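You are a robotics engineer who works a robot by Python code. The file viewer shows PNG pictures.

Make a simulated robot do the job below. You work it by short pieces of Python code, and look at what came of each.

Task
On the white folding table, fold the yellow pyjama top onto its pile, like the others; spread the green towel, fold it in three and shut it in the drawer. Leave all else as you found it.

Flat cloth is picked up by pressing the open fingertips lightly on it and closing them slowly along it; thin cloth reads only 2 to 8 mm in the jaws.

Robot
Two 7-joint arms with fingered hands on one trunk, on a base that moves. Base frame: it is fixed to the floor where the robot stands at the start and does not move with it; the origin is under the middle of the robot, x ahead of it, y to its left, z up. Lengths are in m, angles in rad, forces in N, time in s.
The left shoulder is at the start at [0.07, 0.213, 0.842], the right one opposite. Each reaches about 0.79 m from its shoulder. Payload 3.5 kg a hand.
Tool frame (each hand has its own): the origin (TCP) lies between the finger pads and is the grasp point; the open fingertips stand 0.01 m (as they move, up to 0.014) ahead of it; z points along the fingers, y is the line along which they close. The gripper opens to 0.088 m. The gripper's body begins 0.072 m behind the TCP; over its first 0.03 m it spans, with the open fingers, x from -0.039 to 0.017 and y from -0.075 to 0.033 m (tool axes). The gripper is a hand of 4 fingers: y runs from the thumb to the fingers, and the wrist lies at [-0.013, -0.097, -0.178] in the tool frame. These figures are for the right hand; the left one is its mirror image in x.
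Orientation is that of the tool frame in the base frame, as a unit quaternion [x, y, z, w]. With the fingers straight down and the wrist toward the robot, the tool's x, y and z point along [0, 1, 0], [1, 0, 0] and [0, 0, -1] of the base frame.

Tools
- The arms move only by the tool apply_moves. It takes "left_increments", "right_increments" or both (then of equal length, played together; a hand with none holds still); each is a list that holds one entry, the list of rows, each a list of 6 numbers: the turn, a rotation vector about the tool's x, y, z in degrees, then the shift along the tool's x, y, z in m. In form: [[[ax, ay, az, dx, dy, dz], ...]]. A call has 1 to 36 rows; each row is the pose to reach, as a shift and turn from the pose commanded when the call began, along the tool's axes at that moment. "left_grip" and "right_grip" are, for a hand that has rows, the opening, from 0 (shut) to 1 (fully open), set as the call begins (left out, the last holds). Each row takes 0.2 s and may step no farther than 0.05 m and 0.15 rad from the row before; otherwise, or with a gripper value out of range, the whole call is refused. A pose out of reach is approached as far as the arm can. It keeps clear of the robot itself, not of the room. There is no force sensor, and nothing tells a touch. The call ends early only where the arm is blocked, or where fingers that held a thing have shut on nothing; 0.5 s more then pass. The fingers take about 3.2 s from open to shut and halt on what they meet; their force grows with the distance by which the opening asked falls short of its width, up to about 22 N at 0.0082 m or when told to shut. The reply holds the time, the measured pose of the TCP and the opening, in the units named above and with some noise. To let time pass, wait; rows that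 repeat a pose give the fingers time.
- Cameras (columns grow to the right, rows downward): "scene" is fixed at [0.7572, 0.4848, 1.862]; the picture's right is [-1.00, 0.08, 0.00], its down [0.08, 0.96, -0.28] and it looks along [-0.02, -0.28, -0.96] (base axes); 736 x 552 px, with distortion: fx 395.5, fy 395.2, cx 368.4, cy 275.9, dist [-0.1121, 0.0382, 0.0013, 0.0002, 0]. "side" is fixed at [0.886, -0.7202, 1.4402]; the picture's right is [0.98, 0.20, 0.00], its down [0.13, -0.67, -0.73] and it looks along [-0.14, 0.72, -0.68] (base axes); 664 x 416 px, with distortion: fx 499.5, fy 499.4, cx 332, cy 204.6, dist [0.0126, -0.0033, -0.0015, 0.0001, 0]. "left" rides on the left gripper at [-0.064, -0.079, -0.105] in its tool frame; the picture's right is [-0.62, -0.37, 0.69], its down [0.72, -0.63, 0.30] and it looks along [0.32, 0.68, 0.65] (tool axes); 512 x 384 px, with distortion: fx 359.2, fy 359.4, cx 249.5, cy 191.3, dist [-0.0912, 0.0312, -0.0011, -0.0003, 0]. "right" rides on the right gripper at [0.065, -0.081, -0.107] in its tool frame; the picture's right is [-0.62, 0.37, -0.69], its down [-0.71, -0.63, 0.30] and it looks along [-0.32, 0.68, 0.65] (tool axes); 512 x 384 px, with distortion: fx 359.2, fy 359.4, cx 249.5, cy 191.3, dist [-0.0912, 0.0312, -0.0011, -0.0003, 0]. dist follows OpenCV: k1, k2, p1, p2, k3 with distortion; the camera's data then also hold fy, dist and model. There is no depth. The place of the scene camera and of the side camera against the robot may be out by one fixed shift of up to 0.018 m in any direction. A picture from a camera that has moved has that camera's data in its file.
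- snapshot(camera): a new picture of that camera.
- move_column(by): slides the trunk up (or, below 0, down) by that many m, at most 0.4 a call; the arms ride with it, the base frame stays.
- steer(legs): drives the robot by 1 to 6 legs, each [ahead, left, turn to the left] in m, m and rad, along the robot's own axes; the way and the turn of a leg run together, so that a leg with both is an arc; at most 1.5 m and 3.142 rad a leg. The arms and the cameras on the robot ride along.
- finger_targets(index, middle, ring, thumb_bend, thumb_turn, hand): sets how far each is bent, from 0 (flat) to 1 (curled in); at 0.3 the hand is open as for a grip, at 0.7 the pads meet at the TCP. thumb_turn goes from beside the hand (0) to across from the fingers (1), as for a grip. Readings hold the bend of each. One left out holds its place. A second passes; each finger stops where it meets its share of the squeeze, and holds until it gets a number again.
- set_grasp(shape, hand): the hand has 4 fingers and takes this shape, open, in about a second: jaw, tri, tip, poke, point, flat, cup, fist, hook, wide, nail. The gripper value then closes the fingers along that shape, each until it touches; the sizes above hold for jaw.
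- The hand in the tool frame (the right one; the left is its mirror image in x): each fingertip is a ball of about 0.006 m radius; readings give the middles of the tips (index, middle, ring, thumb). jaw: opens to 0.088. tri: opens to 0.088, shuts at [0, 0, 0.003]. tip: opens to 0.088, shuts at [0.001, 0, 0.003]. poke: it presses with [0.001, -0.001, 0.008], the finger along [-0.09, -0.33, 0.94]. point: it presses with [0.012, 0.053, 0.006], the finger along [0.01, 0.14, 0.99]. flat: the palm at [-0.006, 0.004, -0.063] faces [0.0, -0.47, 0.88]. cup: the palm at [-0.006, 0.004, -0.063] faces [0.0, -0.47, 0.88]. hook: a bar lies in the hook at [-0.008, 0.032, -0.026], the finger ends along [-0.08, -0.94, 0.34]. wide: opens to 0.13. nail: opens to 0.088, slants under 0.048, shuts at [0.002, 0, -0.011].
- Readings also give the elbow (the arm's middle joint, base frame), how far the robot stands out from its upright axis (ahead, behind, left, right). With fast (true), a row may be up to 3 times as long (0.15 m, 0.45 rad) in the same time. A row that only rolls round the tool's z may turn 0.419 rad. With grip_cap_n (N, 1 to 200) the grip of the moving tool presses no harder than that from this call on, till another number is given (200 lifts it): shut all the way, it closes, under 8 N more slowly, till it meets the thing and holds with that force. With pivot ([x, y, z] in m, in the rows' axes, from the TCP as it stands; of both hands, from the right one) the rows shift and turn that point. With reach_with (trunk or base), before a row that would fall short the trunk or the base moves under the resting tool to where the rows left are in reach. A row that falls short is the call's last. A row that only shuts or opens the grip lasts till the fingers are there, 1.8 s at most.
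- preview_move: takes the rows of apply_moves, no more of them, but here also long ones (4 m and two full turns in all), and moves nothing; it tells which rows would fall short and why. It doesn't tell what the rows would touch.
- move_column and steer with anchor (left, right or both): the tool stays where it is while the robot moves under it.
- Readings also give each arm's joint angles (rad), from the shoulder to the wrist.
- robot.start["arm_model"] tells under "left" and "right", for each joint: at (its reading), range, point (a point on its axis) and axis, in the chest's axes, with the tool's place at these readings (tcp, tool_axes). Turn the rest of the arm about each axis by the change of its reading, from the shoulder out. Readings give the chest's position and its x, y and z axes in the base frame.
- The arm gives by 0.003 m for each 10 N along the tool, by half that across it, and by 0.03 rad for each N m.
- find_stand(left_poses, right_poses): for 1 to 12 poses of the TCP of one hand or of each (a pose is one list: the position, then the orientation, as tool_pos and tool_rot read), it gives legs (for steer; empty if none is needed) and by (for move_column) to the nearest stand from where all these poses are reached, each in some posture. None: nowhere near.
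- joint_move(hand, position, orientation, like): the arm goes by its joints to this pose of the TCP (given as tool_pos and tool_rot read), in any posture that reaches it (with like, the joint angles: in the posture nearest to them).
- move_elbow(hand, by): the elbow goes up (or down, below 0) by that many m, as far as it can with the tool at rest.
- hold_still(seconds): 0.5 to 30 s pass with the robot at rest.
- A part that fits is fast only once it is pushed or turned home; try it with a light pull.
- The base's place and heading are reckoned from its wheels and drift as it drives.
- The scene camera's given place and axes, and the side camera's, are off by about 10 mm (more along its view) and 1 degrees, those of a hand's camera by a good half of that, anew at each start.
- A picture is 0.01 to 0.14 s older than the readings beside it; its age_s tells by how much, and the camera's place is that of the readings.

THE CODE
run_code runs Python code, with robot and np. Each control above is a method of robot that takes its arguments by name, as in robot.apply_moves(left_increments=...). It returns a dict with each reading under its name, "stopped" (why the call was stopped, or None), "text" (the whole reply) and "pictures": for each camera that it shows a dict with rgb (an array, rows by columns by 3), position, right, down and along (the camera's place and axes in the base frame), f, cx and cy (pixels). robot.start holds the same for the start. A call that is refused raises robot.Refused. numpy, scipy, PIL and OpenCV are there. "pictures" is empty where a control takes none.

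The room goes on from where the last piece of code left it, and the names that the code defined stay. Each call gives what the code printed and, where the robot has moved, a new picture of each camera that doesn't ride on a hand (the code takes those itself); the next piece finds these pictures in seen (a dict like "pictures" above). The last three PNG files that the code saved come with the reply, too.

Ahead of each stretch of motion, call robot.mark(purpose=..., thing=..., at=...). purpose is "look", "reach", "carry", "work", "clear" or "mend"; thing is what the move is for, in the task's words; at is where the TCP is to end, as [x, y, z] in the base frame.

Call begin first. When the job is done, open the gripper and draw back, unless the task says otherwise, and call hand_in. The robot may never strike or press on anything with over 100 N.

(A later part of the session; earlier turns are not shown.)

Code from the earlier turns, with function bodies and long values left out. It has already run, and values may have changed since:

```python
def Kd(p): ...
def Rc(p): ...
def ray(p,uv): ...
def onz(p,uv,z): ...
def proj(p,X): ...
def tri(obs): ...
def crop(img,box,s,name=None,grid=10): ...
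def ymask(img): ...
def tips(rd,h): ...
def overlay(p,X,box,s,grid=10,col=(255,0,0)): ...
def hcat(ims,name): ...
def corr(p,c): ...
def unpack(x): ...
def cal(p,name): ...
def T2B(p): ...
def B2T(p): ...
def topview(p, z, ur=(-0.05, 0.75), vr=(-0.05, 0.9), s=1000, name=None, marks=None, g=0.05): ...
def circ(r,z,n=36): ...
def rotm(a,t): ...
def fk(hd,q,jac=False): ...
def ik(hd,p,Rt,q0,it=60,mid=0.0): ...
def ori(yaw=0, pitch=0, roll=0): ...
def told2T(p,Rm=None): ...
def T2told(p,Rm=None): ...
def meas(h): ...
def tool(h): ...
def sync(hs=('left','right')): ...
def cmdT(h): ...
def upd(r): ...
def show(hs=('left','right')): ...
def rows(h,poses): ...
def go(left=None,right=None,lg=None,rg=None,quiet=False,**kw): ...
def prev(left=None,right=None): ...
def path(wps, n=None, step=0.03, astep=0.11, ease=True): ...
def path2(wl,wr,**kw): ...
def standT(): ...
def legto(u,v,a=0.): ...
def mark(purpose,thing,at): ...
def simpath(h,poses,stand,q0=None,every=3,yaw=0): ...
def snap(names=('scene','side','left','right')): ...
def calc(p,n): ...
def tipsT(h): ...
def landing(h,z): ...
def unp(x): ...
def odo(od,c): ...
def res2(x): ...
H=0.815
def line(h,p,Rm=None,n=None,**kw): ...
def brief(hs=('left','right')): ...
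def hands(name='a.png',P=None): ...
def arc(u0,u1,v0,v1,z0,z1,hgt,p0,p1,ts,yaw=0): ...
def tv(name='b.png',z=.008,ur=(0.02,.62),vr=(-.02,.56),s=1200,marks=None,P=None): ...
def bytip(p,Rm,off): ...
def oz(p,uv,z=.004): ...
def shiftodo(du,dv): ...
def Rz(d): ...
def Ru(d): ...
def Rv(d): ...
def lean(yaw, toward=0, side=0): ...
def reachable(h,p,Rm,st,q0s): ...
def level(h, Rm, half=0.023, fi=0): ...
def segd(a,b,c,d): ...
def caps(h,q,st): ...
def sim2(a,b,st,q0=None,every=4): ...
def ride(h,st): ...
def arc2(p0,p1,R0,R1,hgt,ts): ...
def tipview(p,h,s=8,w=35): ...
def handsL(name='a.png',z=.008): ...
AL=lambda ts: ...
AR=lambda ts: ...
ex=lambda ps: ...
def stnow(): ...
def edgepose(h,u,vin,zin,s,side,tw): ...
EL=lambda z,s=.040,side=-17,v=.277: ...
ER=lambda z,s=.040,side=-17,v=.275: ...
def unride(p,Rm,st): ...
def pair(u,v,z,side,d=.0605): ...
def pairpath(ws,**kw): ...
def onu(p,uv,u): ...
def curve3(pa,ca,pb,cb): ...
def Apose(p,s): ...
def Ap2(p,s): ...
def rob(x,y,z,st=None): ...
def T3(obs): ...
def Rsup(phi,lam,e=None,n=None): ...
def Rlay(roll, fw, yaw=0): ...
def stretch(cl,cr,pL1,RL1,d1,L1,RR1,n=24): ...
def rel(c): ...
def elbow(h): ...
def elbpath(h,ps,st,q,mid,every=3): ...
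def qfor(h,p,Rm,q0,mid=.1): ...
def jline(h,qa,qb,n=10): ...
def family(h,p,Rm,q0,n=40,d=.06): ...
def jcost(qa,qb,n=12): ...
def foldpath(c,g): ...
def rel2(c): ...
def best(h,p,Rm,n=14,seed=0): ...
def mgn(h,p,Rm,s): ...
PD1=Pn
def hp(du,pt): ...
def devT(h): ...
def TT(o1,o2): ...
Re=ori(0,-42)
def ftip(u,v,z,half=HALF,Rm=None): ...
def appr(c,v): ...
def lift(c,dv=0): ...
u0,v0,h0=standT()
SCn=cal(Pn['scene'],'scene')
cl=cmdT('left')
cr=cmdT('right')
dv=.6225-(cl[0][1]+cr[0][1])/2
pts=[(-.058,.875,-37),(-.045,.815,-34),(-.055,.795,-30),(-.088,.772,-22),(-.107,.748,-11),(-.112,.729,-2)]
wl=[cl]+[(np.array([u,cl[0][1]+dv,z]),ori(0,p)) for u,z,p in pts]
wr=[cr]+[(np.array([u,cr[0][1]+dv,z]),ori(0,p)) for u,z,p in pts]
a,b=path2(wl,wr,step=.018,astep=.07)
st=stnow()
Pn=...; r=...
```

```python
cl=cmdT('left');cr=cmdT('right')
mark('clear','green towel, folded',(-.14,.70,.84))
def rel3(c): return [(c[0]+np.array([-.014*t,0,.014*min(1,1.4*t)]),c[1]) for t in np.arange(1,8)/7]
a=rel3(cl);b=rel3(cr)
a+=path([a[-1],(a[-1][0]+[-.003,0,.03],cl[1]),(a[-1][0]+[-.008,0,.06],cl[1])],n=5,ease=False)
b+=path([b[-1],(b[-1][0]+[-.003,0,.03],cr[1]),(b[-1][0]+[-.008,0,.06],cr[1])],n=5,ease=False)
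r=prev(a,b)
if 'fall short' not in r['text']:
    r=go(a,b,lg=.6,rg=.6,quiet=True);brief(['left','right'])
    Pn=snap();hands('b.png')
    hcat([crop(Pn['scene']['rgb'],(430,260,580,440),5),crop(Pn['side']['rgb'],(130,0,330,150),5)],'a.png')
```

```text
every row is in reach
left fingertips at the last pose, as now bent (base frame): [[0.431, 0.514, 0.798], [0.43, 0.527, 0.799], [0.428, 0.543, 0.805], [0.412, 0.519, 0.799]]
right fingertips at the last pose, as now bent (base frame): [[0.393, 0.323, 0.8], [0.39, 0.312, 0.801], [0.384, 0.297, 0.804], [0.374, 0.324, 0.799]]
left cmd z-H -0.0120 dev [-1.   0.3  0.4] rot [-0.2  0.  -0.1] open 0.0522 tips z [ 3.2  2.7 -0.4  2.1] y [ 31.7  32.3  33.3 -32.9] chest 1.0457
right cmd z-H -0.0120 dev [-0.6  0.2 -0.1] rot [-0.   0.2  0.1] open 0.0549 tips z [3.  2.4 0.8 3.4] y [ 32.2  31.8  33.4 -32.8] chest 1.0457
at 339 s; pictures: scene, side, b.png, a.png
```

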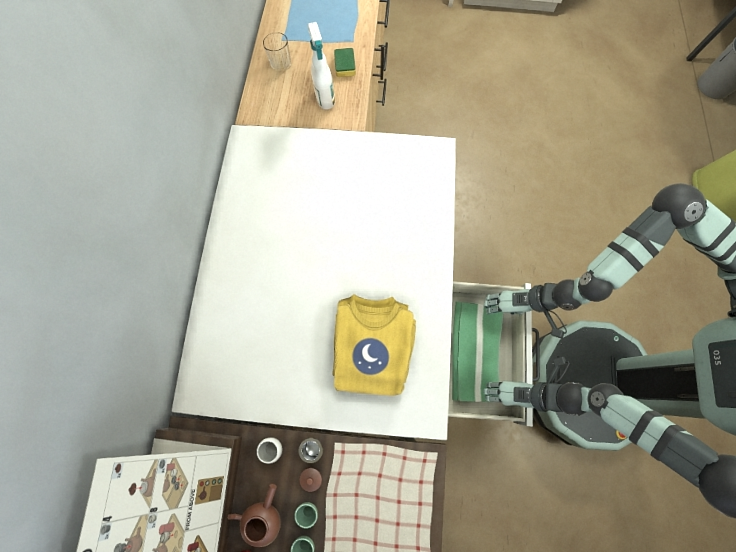

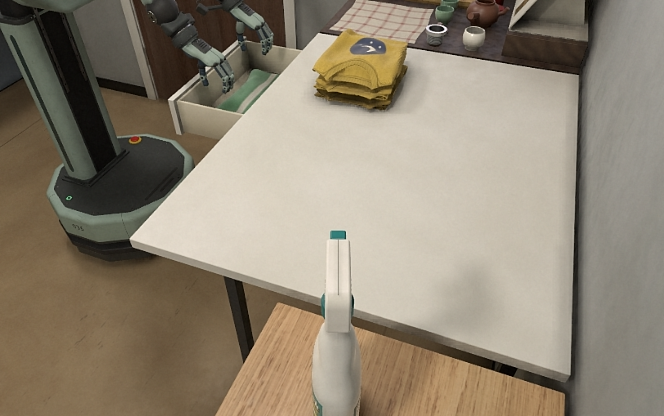

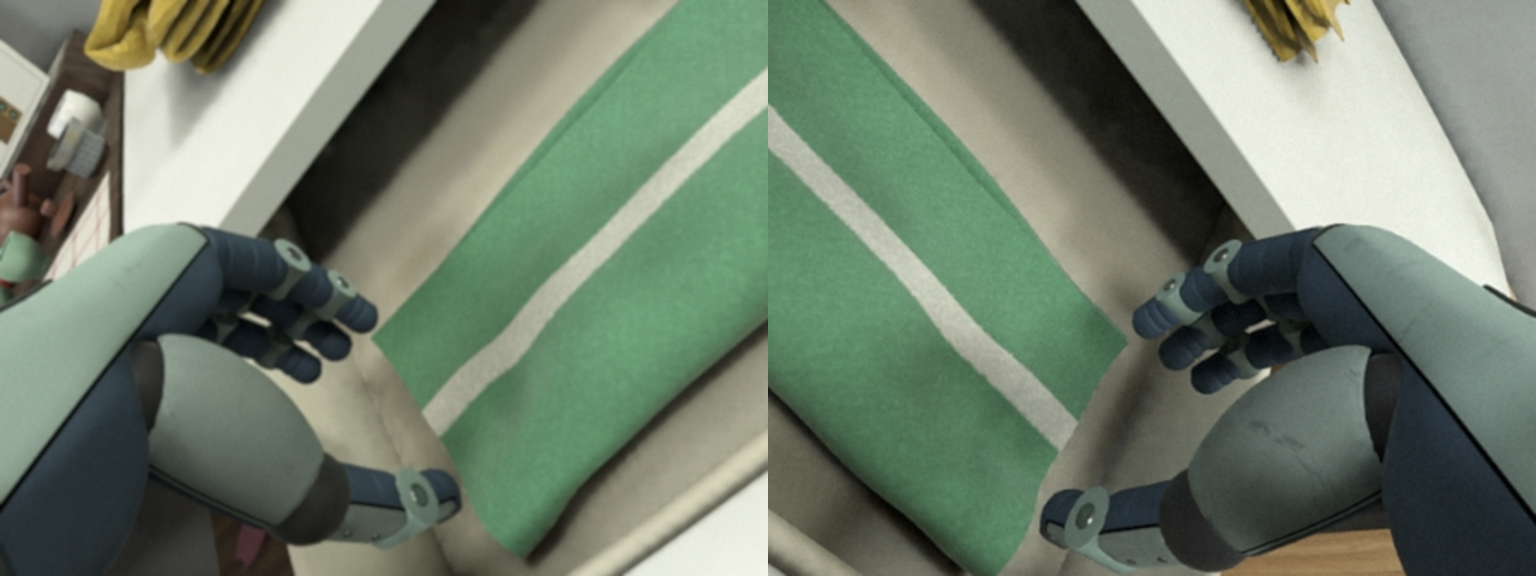

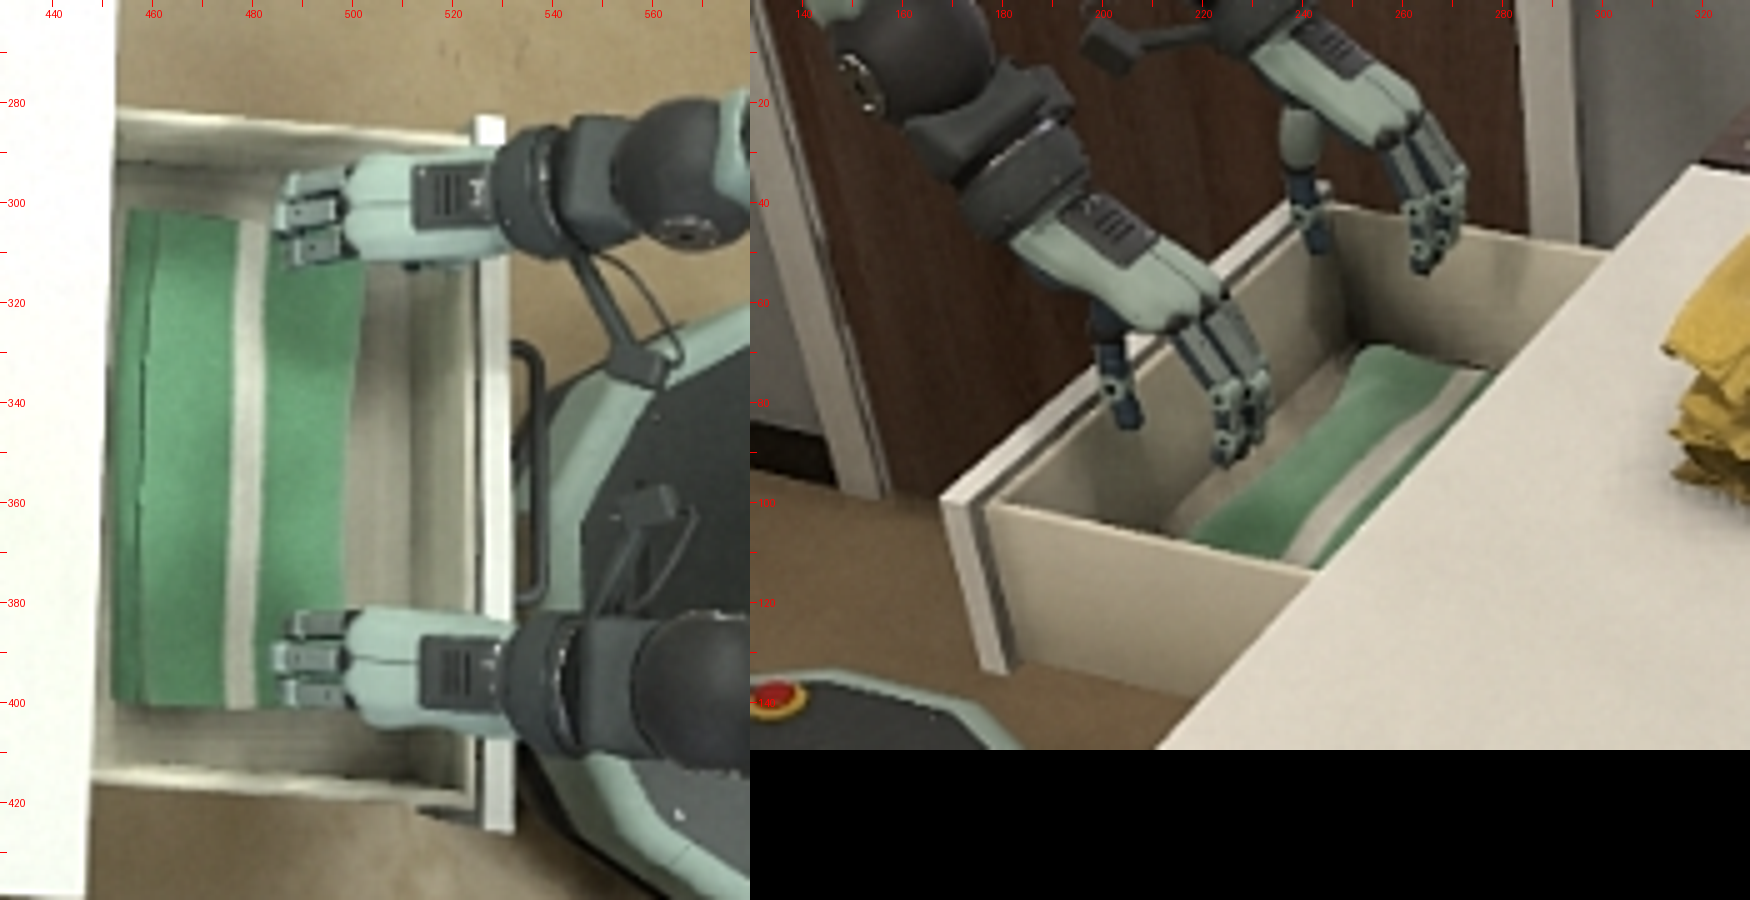

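```python
cl=cmdT('left');cr=cmdT('right');vP=.515
wl=[cl,(cl[0]+[-.015,.005,.04],cl[1]),(np.array([-.24,.78,.885]),ori(0,-12))]
wr=[cr,(cr[0]+[-.012,0,.03],ori(0,-5)),(np.array([-.215,vP,.835]),ori(0,-18)),(np.array([-.262,vP,.805]),ori(0,-28)),(np.array([-.262,vP,.755]),ori(0,-35)),(np.array([-.245,vP,.738]),ori(0,-38))]
a,b=path2(wl,wr,step=.022,astep=.08)
push=path([b[-1],(np.array([-.12,vP,.732]),ori(0,-46)),(np.array([.002,vP,.728]),ori(0,-52))],step=.016)
print(len(b),len(push))
sim2(a,b+push,stnow(),every=5)
r=prev(a+[a[-1]]*len(push),b+push)
```

```text
14 20
0  l [-0.135  0.726 -0.007] e0.000 mg0.44(j2) r [-0.136  0.519 -0.003] e0.000 mg0.72(j5) gap 0.027 cam-cam bottle 0.75
5  l [-0.16   0.736  0.04 ] e0.000 mg0.61(j2) r [-0.21   0.515  0.02 ] e0.000 mg0.31(j4) gap 0.075 cam-cam bottle 0.81
10  l [-0.212  0.764  0.067] e0.000 mg0.40(j4) r [-0.262  0.515 -0.046] e0.031 mg0.03(j2) gap 0.112 cam-fore bottle 0.86
15  l [-0.24  0.78  0.07] e0.000 mg0.24(j4) r [-0.233  0.515 -0.078] e0.038 mg0.03(j2) gap 0.101 cam-fore bottle 0.84
20  l [-0.24  0.78  0.07] e0.000 mg0.24(j4) r [-0.165  0.515 -0.081] e0.003 mg0.03(j2) gap 0.091 cam-up bottle 0.82
25  l [-0.24  0.78  0.07] e0.000 mg0.24(j4) r [-0.093  0.515 -0.084] e0.000 mg0.27(j2) gap 0.145 cam-fore bottle 0.78
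30  l [-0.24  0.78  0.07] e0.000 mg0.24(j4) r [-0.021  0.515 -0.086] e0.000 mg0.33(j2) gap 0.161 cam-fore bottle 0.74
33  l [-0.24  0.78  0.07] e0.000 mg0.24(j4) r [ 0.002  0.515 -0.087] e0.000 mg0.39(j2) gap 0.174 cam-fore bottle 0.73
right hand would fall short: row 10, 11, 12, 13, 14, 15, 16, 17, 18, 19, 20, 21, 22, 23 (row 10: joint 5 at its end (1 is at the shoulder); short by 0.017 m and 0.052 rad; another posture of the arm reaches the last pose; with reach_with the robot looks for a place from which the rows are in reach)
left fingertips at the last pose, as now bent (base frame): [[0.361, 0.582, 0.888], [0.363, 0.596, 0.889], [0.365, 0.61, 0.892], [0.298, 0.598, 0.876]]
right fingertips at the last pose, as now bent (base frame): [[0.547, 0.292, 0.753], [0.544, 0.278, 0.752], [0.541, 0.265, 0.754], [0.506, 0.293, 0.701]]
at 339 s; pictures: scene, side
```

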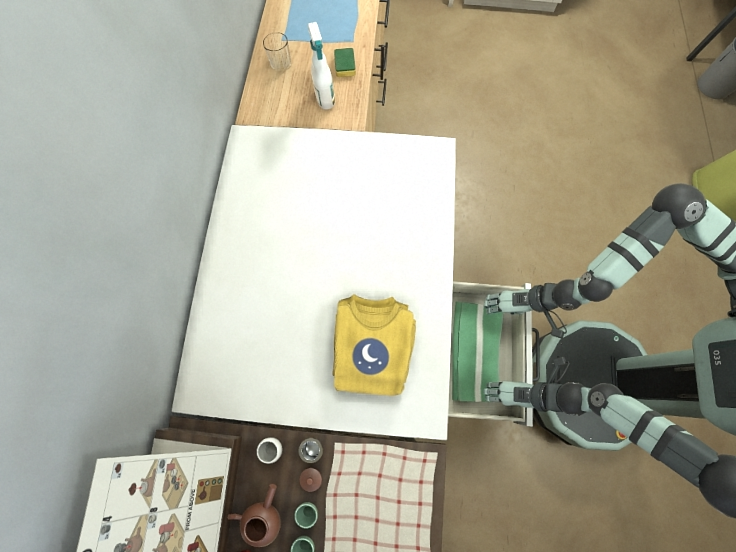

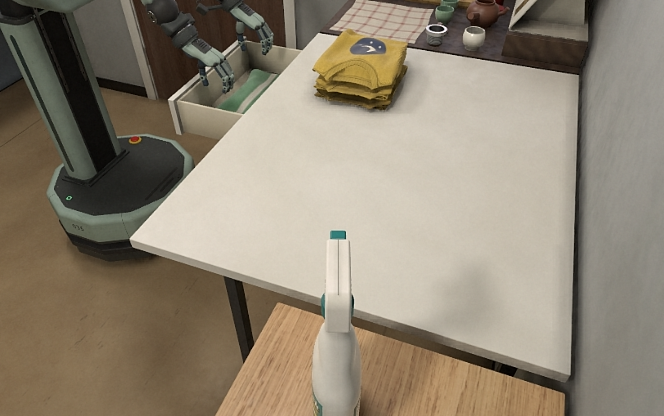

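```python
best_=None
for p0,yw in[(-18,0),(-12,0),(-18,-12),(-8,0),(-18,12)]:
    wr=[cr,(cr[0]+[-.012,0,.028],ori(0,-3)),(np.array([-.215,vP,.83]),ori(yw*.5,p0*.5)),(np.array([-.272,vP,.805]),ori(yw,p0*.8)),(np.array([-.278,vP,.755]),ori(yw,p0)),(np.array([-.262,vP,.732]),ori(yw,p0))]
    a,b=path2(wl,wr,step=.022,astep=.08)
    push=path([b[-1],(np.array([-.17,vP,.73]),ori(yw*.6,p0-10)),(np.array([-.08,vP,.729]),ori(0,-42)),(np.array([.002,vP,.727]),ori(0,-52))],step=.016)
    rr=robot.preview_move(right_increments=[rows('right',(b+push)[-36:] if len(b+push)<=36 else [(b+push)[int(round(i))] for i in np.linspace(0,len(b+push)-1,36)])])
    ok='fall short' not in rr['text'];print(p0,yw,len(b),len(push),rr['text'].split('\n')[0][:150])
    if ok and best_ is None:best_=(a,b,push,p0,yw)
```

```text
-18 0 14 21 every row is in reach
-12 0 14 21 every row is in reach
-18 -12 14 21 every row is in reach
-8 0 14 21 every row is in reach
-18 12 14 21 every row is in reach
at 339 s; pictures: scene, side
```

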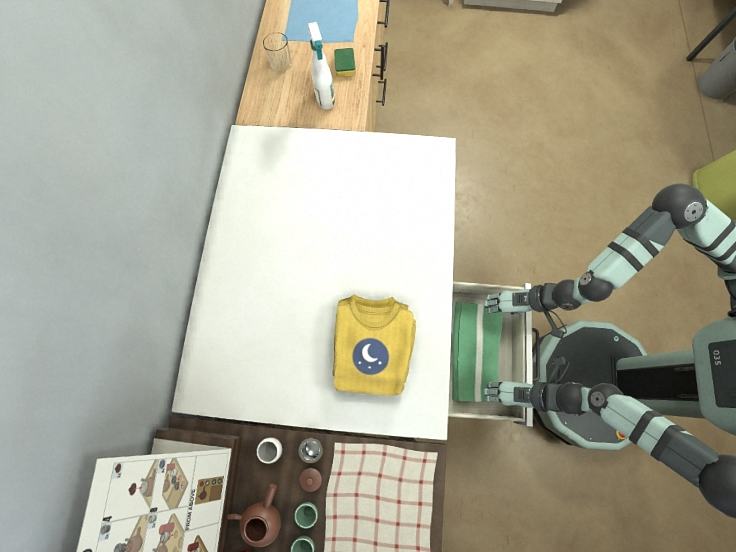

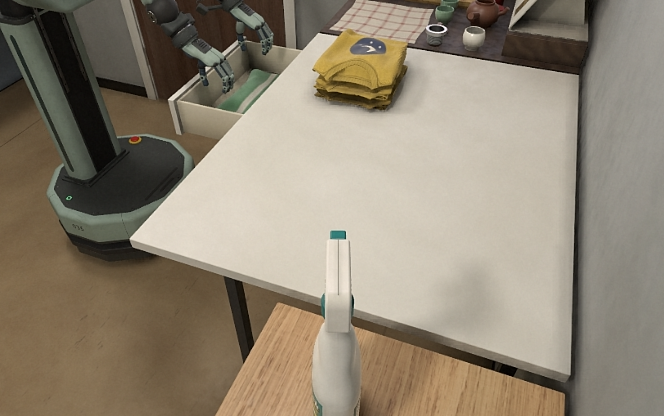

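```python
a,b,push,p0,yw=best_
mark('reach','drawer',b[-1][0])
r=go(a,b,rg=.05,quiet=True);brief(['left','right'])
if not r['stopped']:
    mark('work','drawer',(.01,vP,.727))
    r=go(None,push,quiet=True);brief(['right']);print(tipsT('right'))
Pn=snap();SCn=cal(Pn['scene'],'scene');SDn=cal(Pn['side'],'side');rB=calc(Pn['right'],'right')
crop(Pn['right']['rgb'],(0,0,512,384),3,'a.png',grid=20)
hcat([crop(Pn['scene']['rgb'],(430,260,520,440),5),crop(PD1['scene']['rgb'],(430,260,520,440),5)],'b.png')
```

```text
left cmd z-H 0.0700 dev [ 0.1 -1.2 -0.4] rot [-0.1  0.1 -0.1] open 0.0522 tips z [ 3.2  2.7 -0.4  2.1] y [ 31.7  32.3  33.3 -32.9] chest 1.0447
right cmd z-H -0.0830 dev [ 0.2 -0.5  0.3] rot [ 0.  -0.  -0.1] open 0.0043 tips z [ 2.9  3.2 -0.2  1.5] y [ 8.1  8.6  9.  -9. ] chest 1.0447
right cmd z-H -0.0880 dev [-2.4  0.8 -1.3] rot [ 0.  -0.   0.1] open 0.005 tips z [ 2.9  3.  -0.2  1.5] y [ 8.1  8.9  9.  -9. ] chest 1.0447
[[ 0.0069  0.5204  0.7303]
 [ 0.0075  0.5062  0.7309]
 [ 0.005   0.4931  0.7329]
 [-0.0047  0.5151  0.7177]]
at 347 s; pictures: scene, side, a.png, b.png
```

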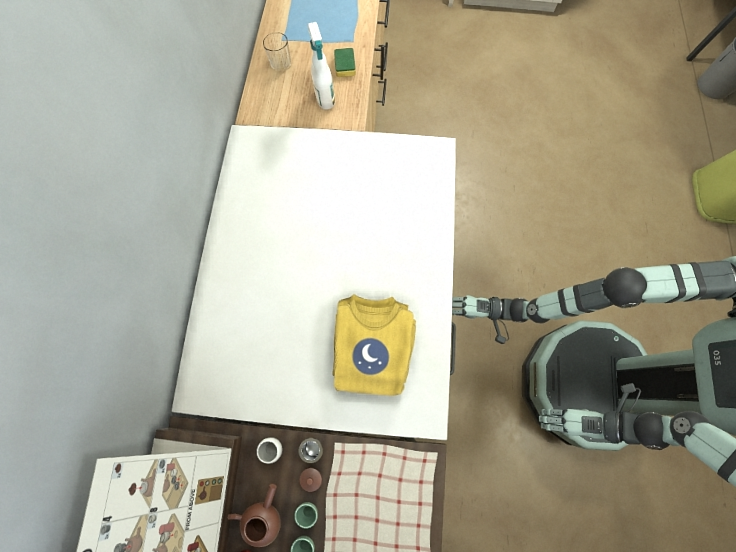

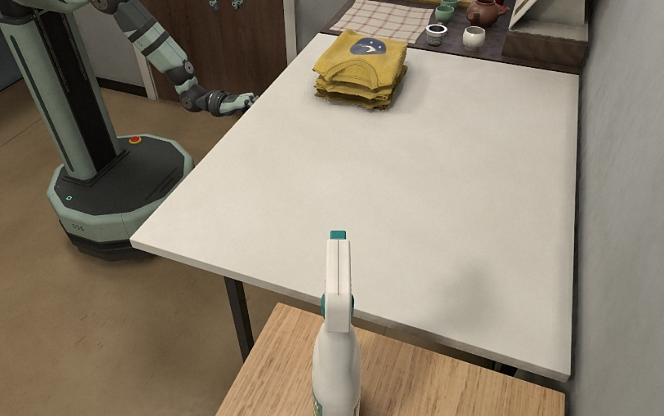

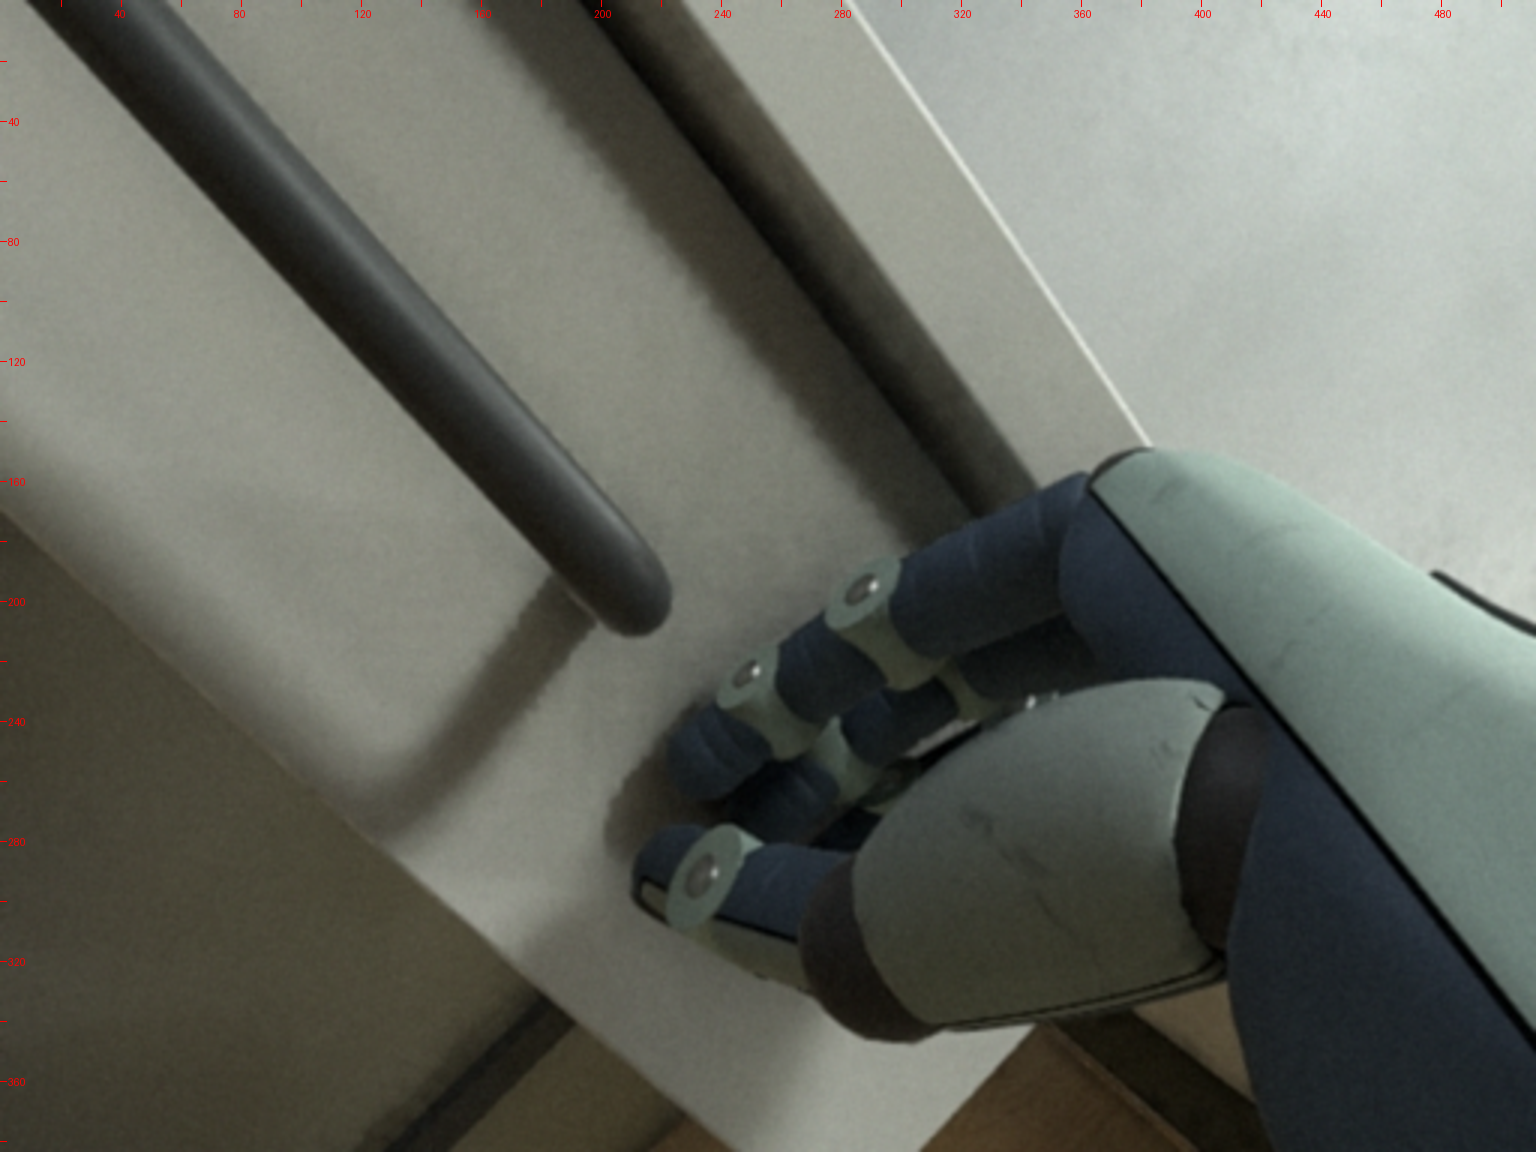

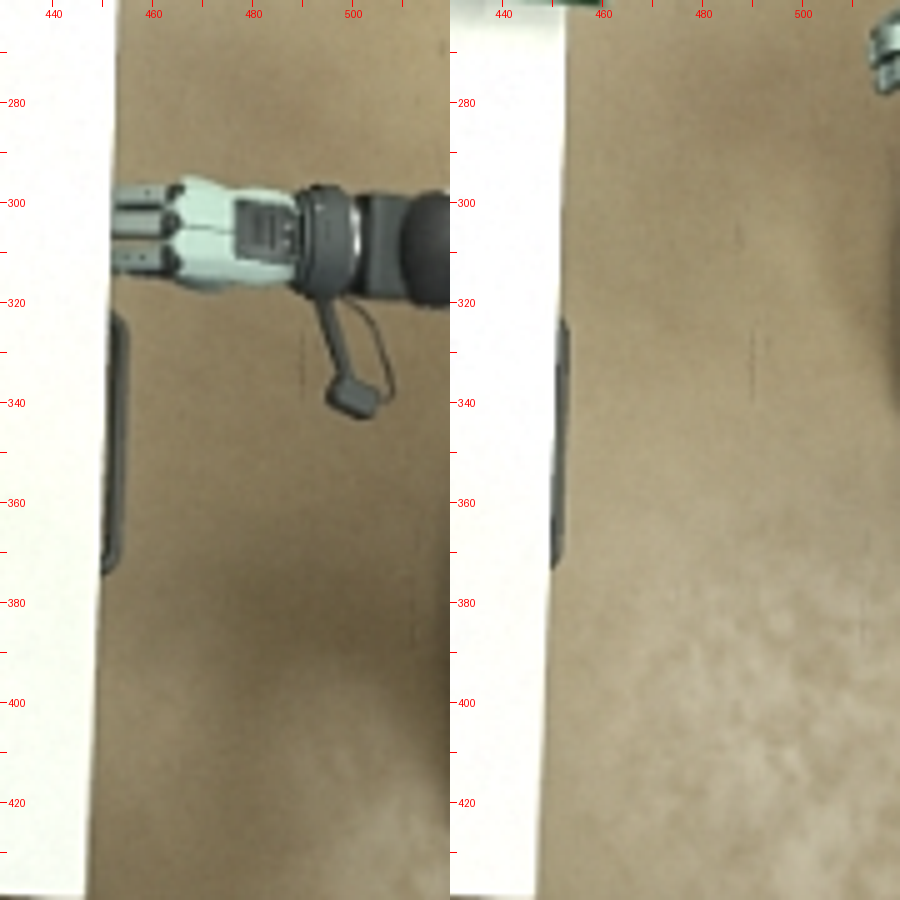

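```python
print(cmdT('right')[0], devT('right'))
p0=cmdT('right')[0]
mark('work','drawer',p0+[.007,0,0])
r=go(None,line('right',p0+[.007,0,0],n=4),quiet=True)
print(r['stopped'], cmdT('right')[0], devT('right'))
Pn=snap()
a=crop(PD1['scene']['rgb'],(430,260,520,440),5,'/tmp/a.png')
b=crop(Pn['scene']['rgb'],(430,260,520,440),5,'/tmp/b.png')
print(type(a))
```

```text
[0.002 0.515 0.727] [-0.0024  0.0008 -0.0013]
None [0.009 0.515 0.727] [-0.003   0.0004 -0.0007]
<class 'PIL.Image.Image'>
at 348 s; pictures: scene, side, a.png, b.png
```

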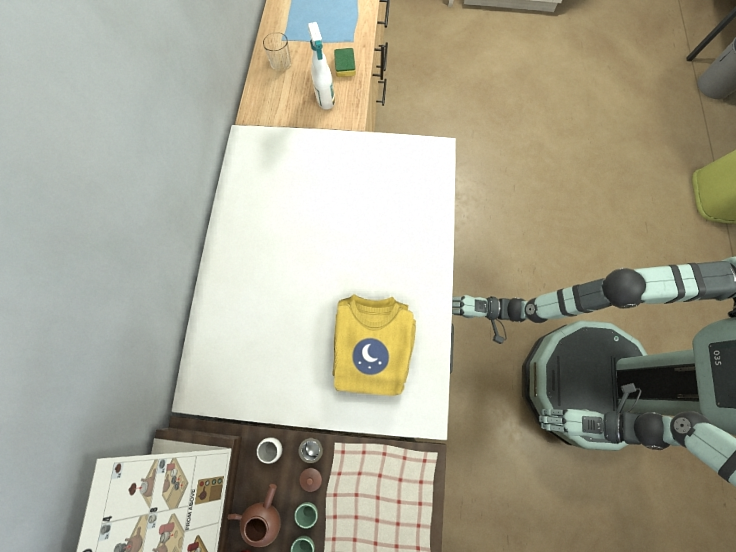

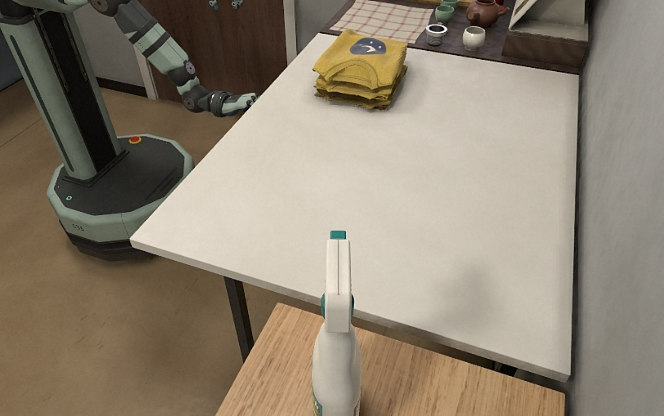

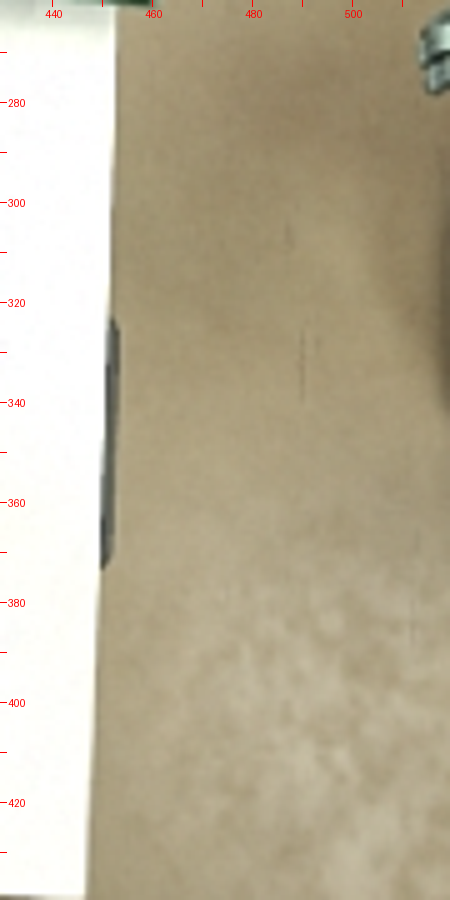

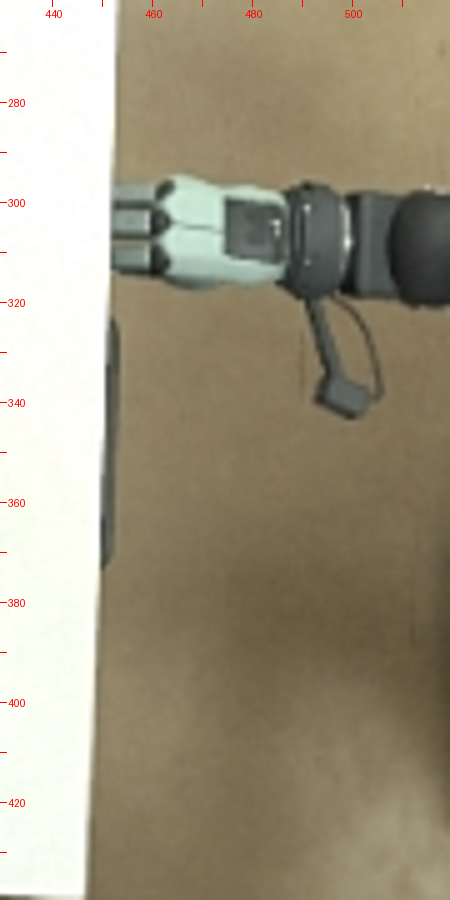

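```python
def edgeprof(img):
    g=img.astype(float).mean(2)
    out=[]
    for y in (330,340,350,360,368):
        out.append(np.round(g[y-2:y+3,448:459].mean(0)).astype(int))
    return np.array(out)
print(edgeprof(PD1['scene']['rgb']));print(edgeprof(Pn['scene']['rgb']))
hands('/tmp/h.png')
```

```text
[[255 255 255 142  94  87 156 149 147 147 146]
 [254 255 255  90  92 112 159 153 152 151 151]
 [254 255 203  98  98 148 159 157 156 156 155]
 [255 255 127  92 103 163 157 157 157 157 158]
 [254 255  83  96 122 164 159 157 158 161 161]]
[[254 254 255 135  84  74 134 129 127 127 126]
 [252 254 255  86  87  95 131 125 124 123 123]
 [252 255 194  91  87 119 127 125 126 124 125]
 [252 255 121  88  88 126 124 122 122 122 121]
 [253 255  79  91  98 124 121 119 118 118 117]]
at 348 s; pictures: h.png
```

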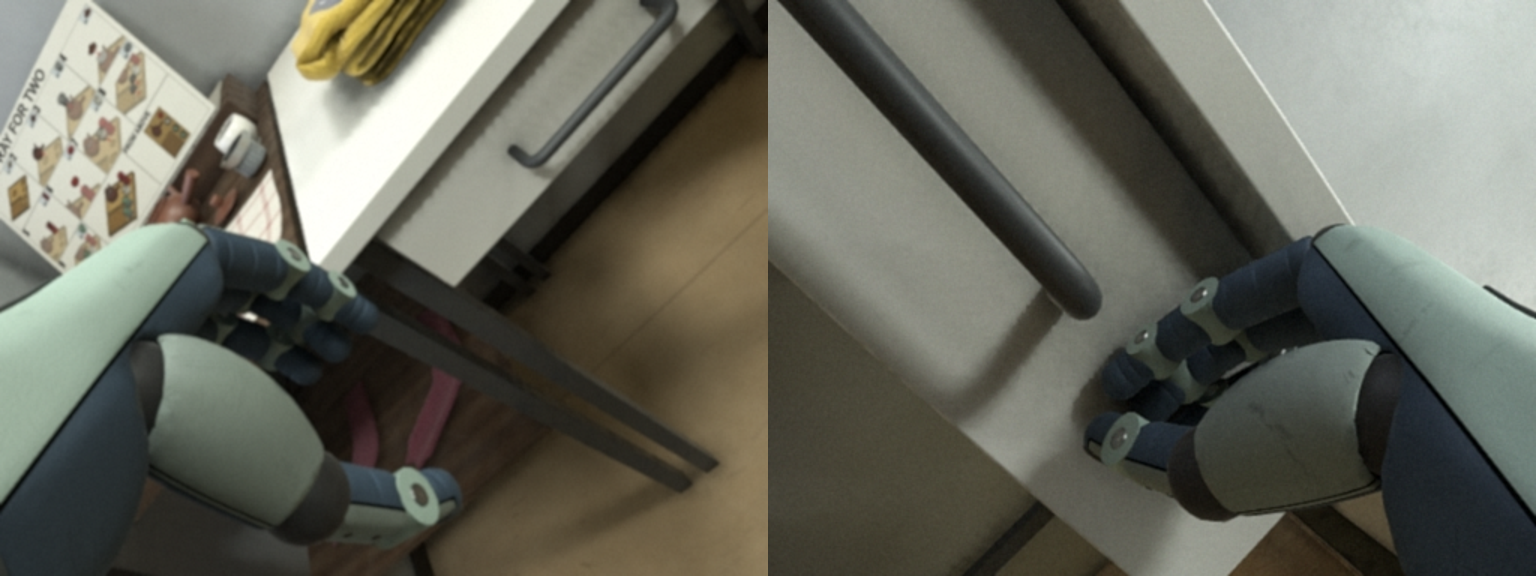

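```python
p0=cmdT('right')[0]
p1=np.array([-0.045,0.515,0.730]); p2=np.array([-0.13,0.515,0.76])
l1=line('right',p1,ori(0,-52),n=3)
r=prev(None,l1); print('fall short' in r['text'])
w=path([(p0,ori(0,-52)),(p1,ori(0,-52)),(p2,ori(0,-38))],step=0.02)
r=prev(None,w); print(r['text'][:600])
```

```text
every row is in reach
right fingertips at the last pose, as now bent (base frame): [[0.485, 0.303, 0.735], [0.484, 0.289, 0.734], [0.479, 0.275, 0.737], [0.473, 0.3, 0.722]]
False
every row is in reach
right fingertips at the last pose, as now bent (base frame): [[0.402, 0.317, 0.763], [0.401, 0.303, 0.762], [0.397, 0.289, 0.766], [0.388, 0.314, 0.753]]
every row is in reach
right fingertips at the last pose, as now bent (base frame): [[0.402, 0.317, 0.763], [0.401, 0.303, 0.762], [0.397, 0.289, 0.766], [0.388, 0.314, 0.753]]
at 348 s; pictures: scene, side
```

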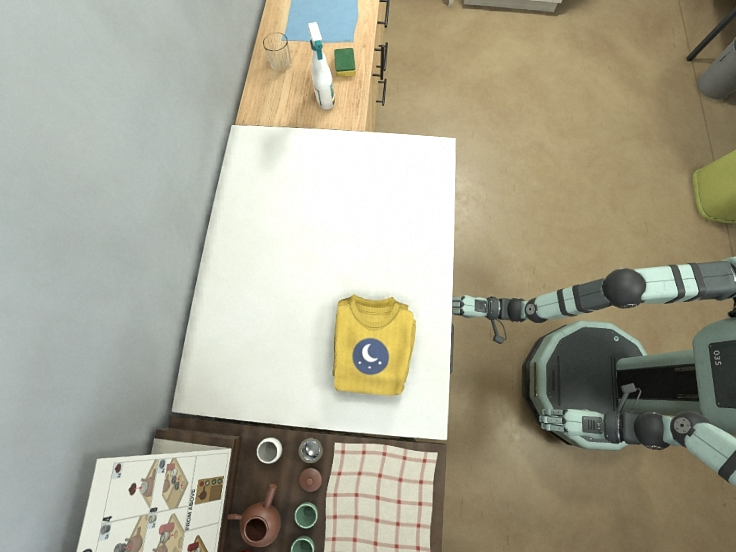

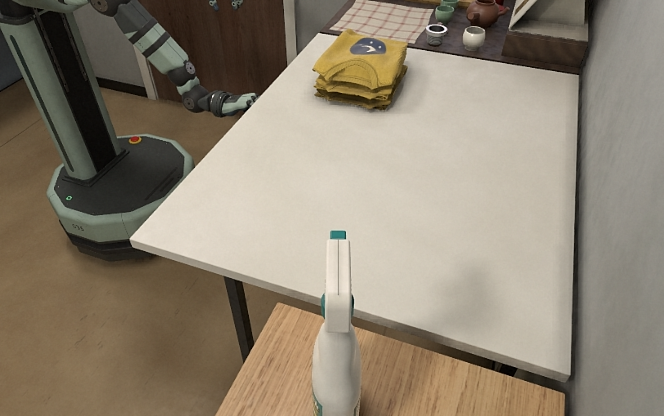

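```python
mark('clear','drawer',p2)
r=go(None,w,rg=0.6,quiet=True)
print(r['stopped'], cmdT('right')[0], devT('right'))
Pn=snap()
print(edgeprof(Pn['scene']['rgb']))
hands('/tmp/h.png')
from PIL import Image
s0=Image.fromarray(robot.start['pictures']['scene']['rgb']); s1=Image.fromarray(Pn['scene']['rgb'])
hcat([s0,s1],'/tmp/cmp.png')
s0=Image.fromarray(robot.start['pictures']['side']['rgb']); s1=Image.fromarray(Pn['side']['rgb'])
hcat([s0,s1],'/tmp/cmp2.png')
```

```text
None [-0.13   0.515  0.76 ] [0.0001 0.0003 0.0001]
[[254 254 255 135  91  80 132 128 128 127 128]
 [253 254 255  87  87  94 130 126 125 124 125]
 [253 255 196  91  86 118 127 126 125 125 125]
 [252 255 121  88  90 129 125 125 124 123 123]
 [252 255  80  91 103 132 127 126 127 126 124]]
at 351 s; pictures: scene, side, h.png, cmp.png, cmp2.png
```

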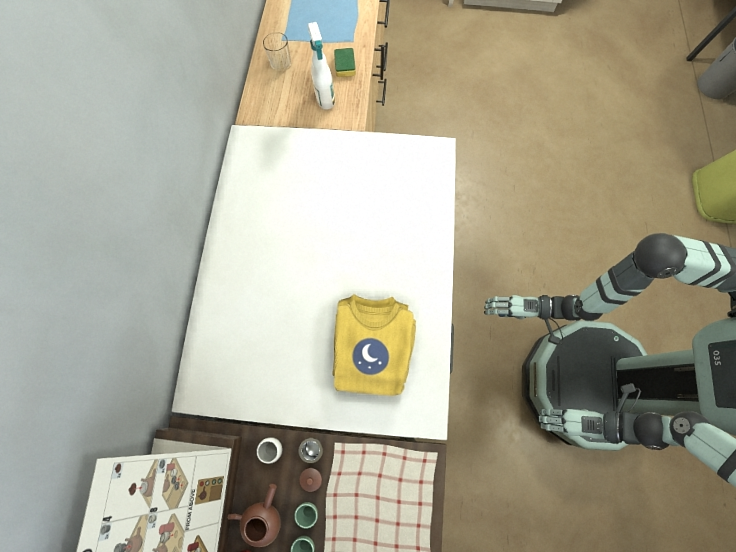

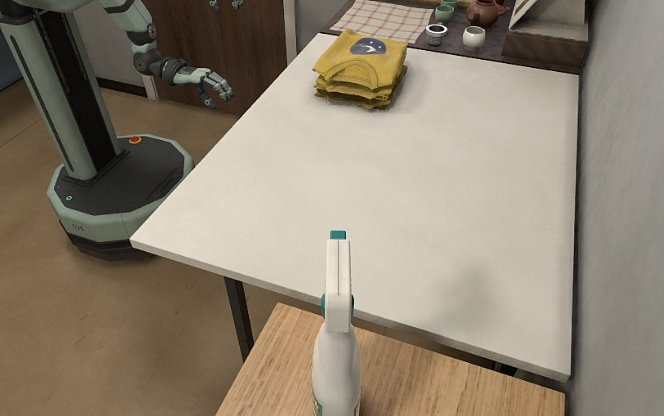

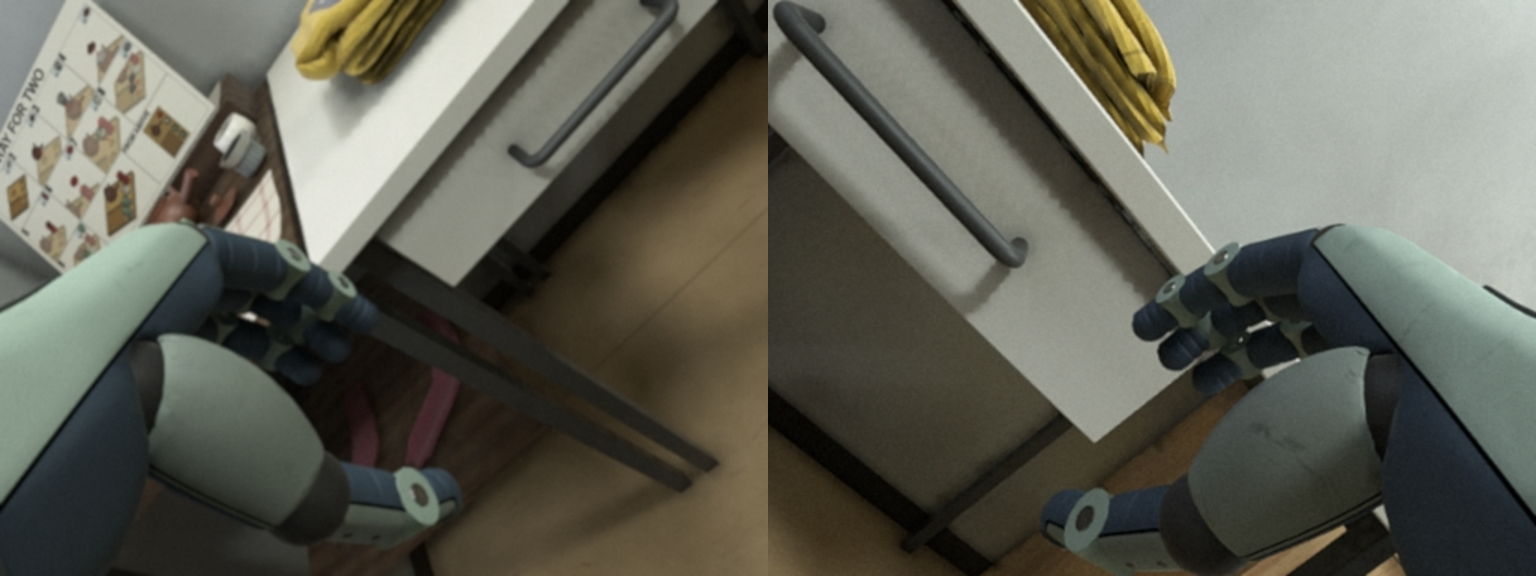

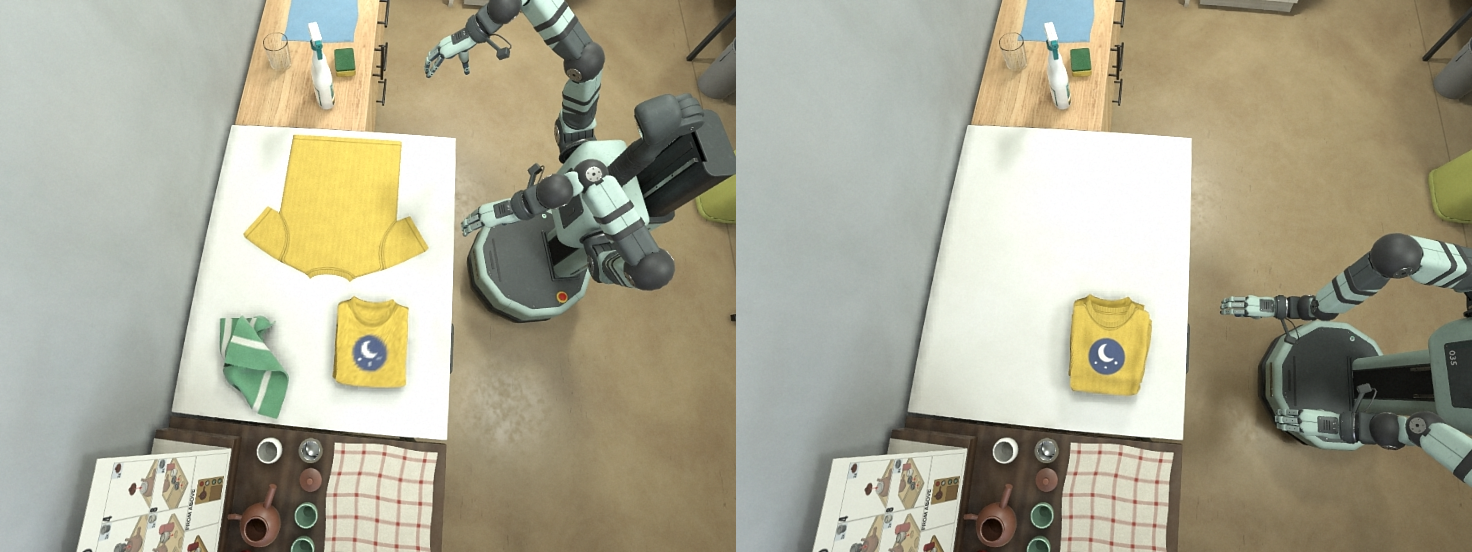

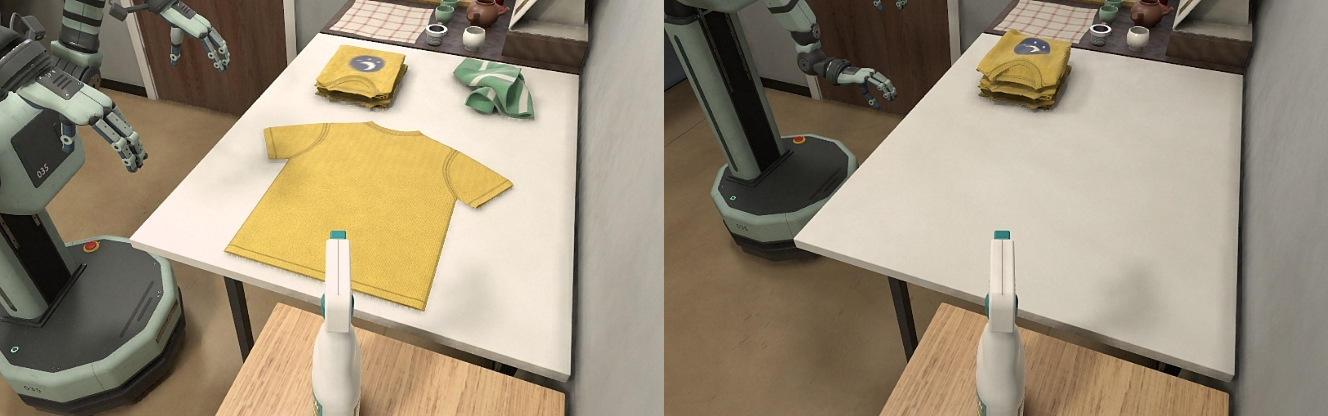

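Request:
hand_in()

```text
Handed in.
```

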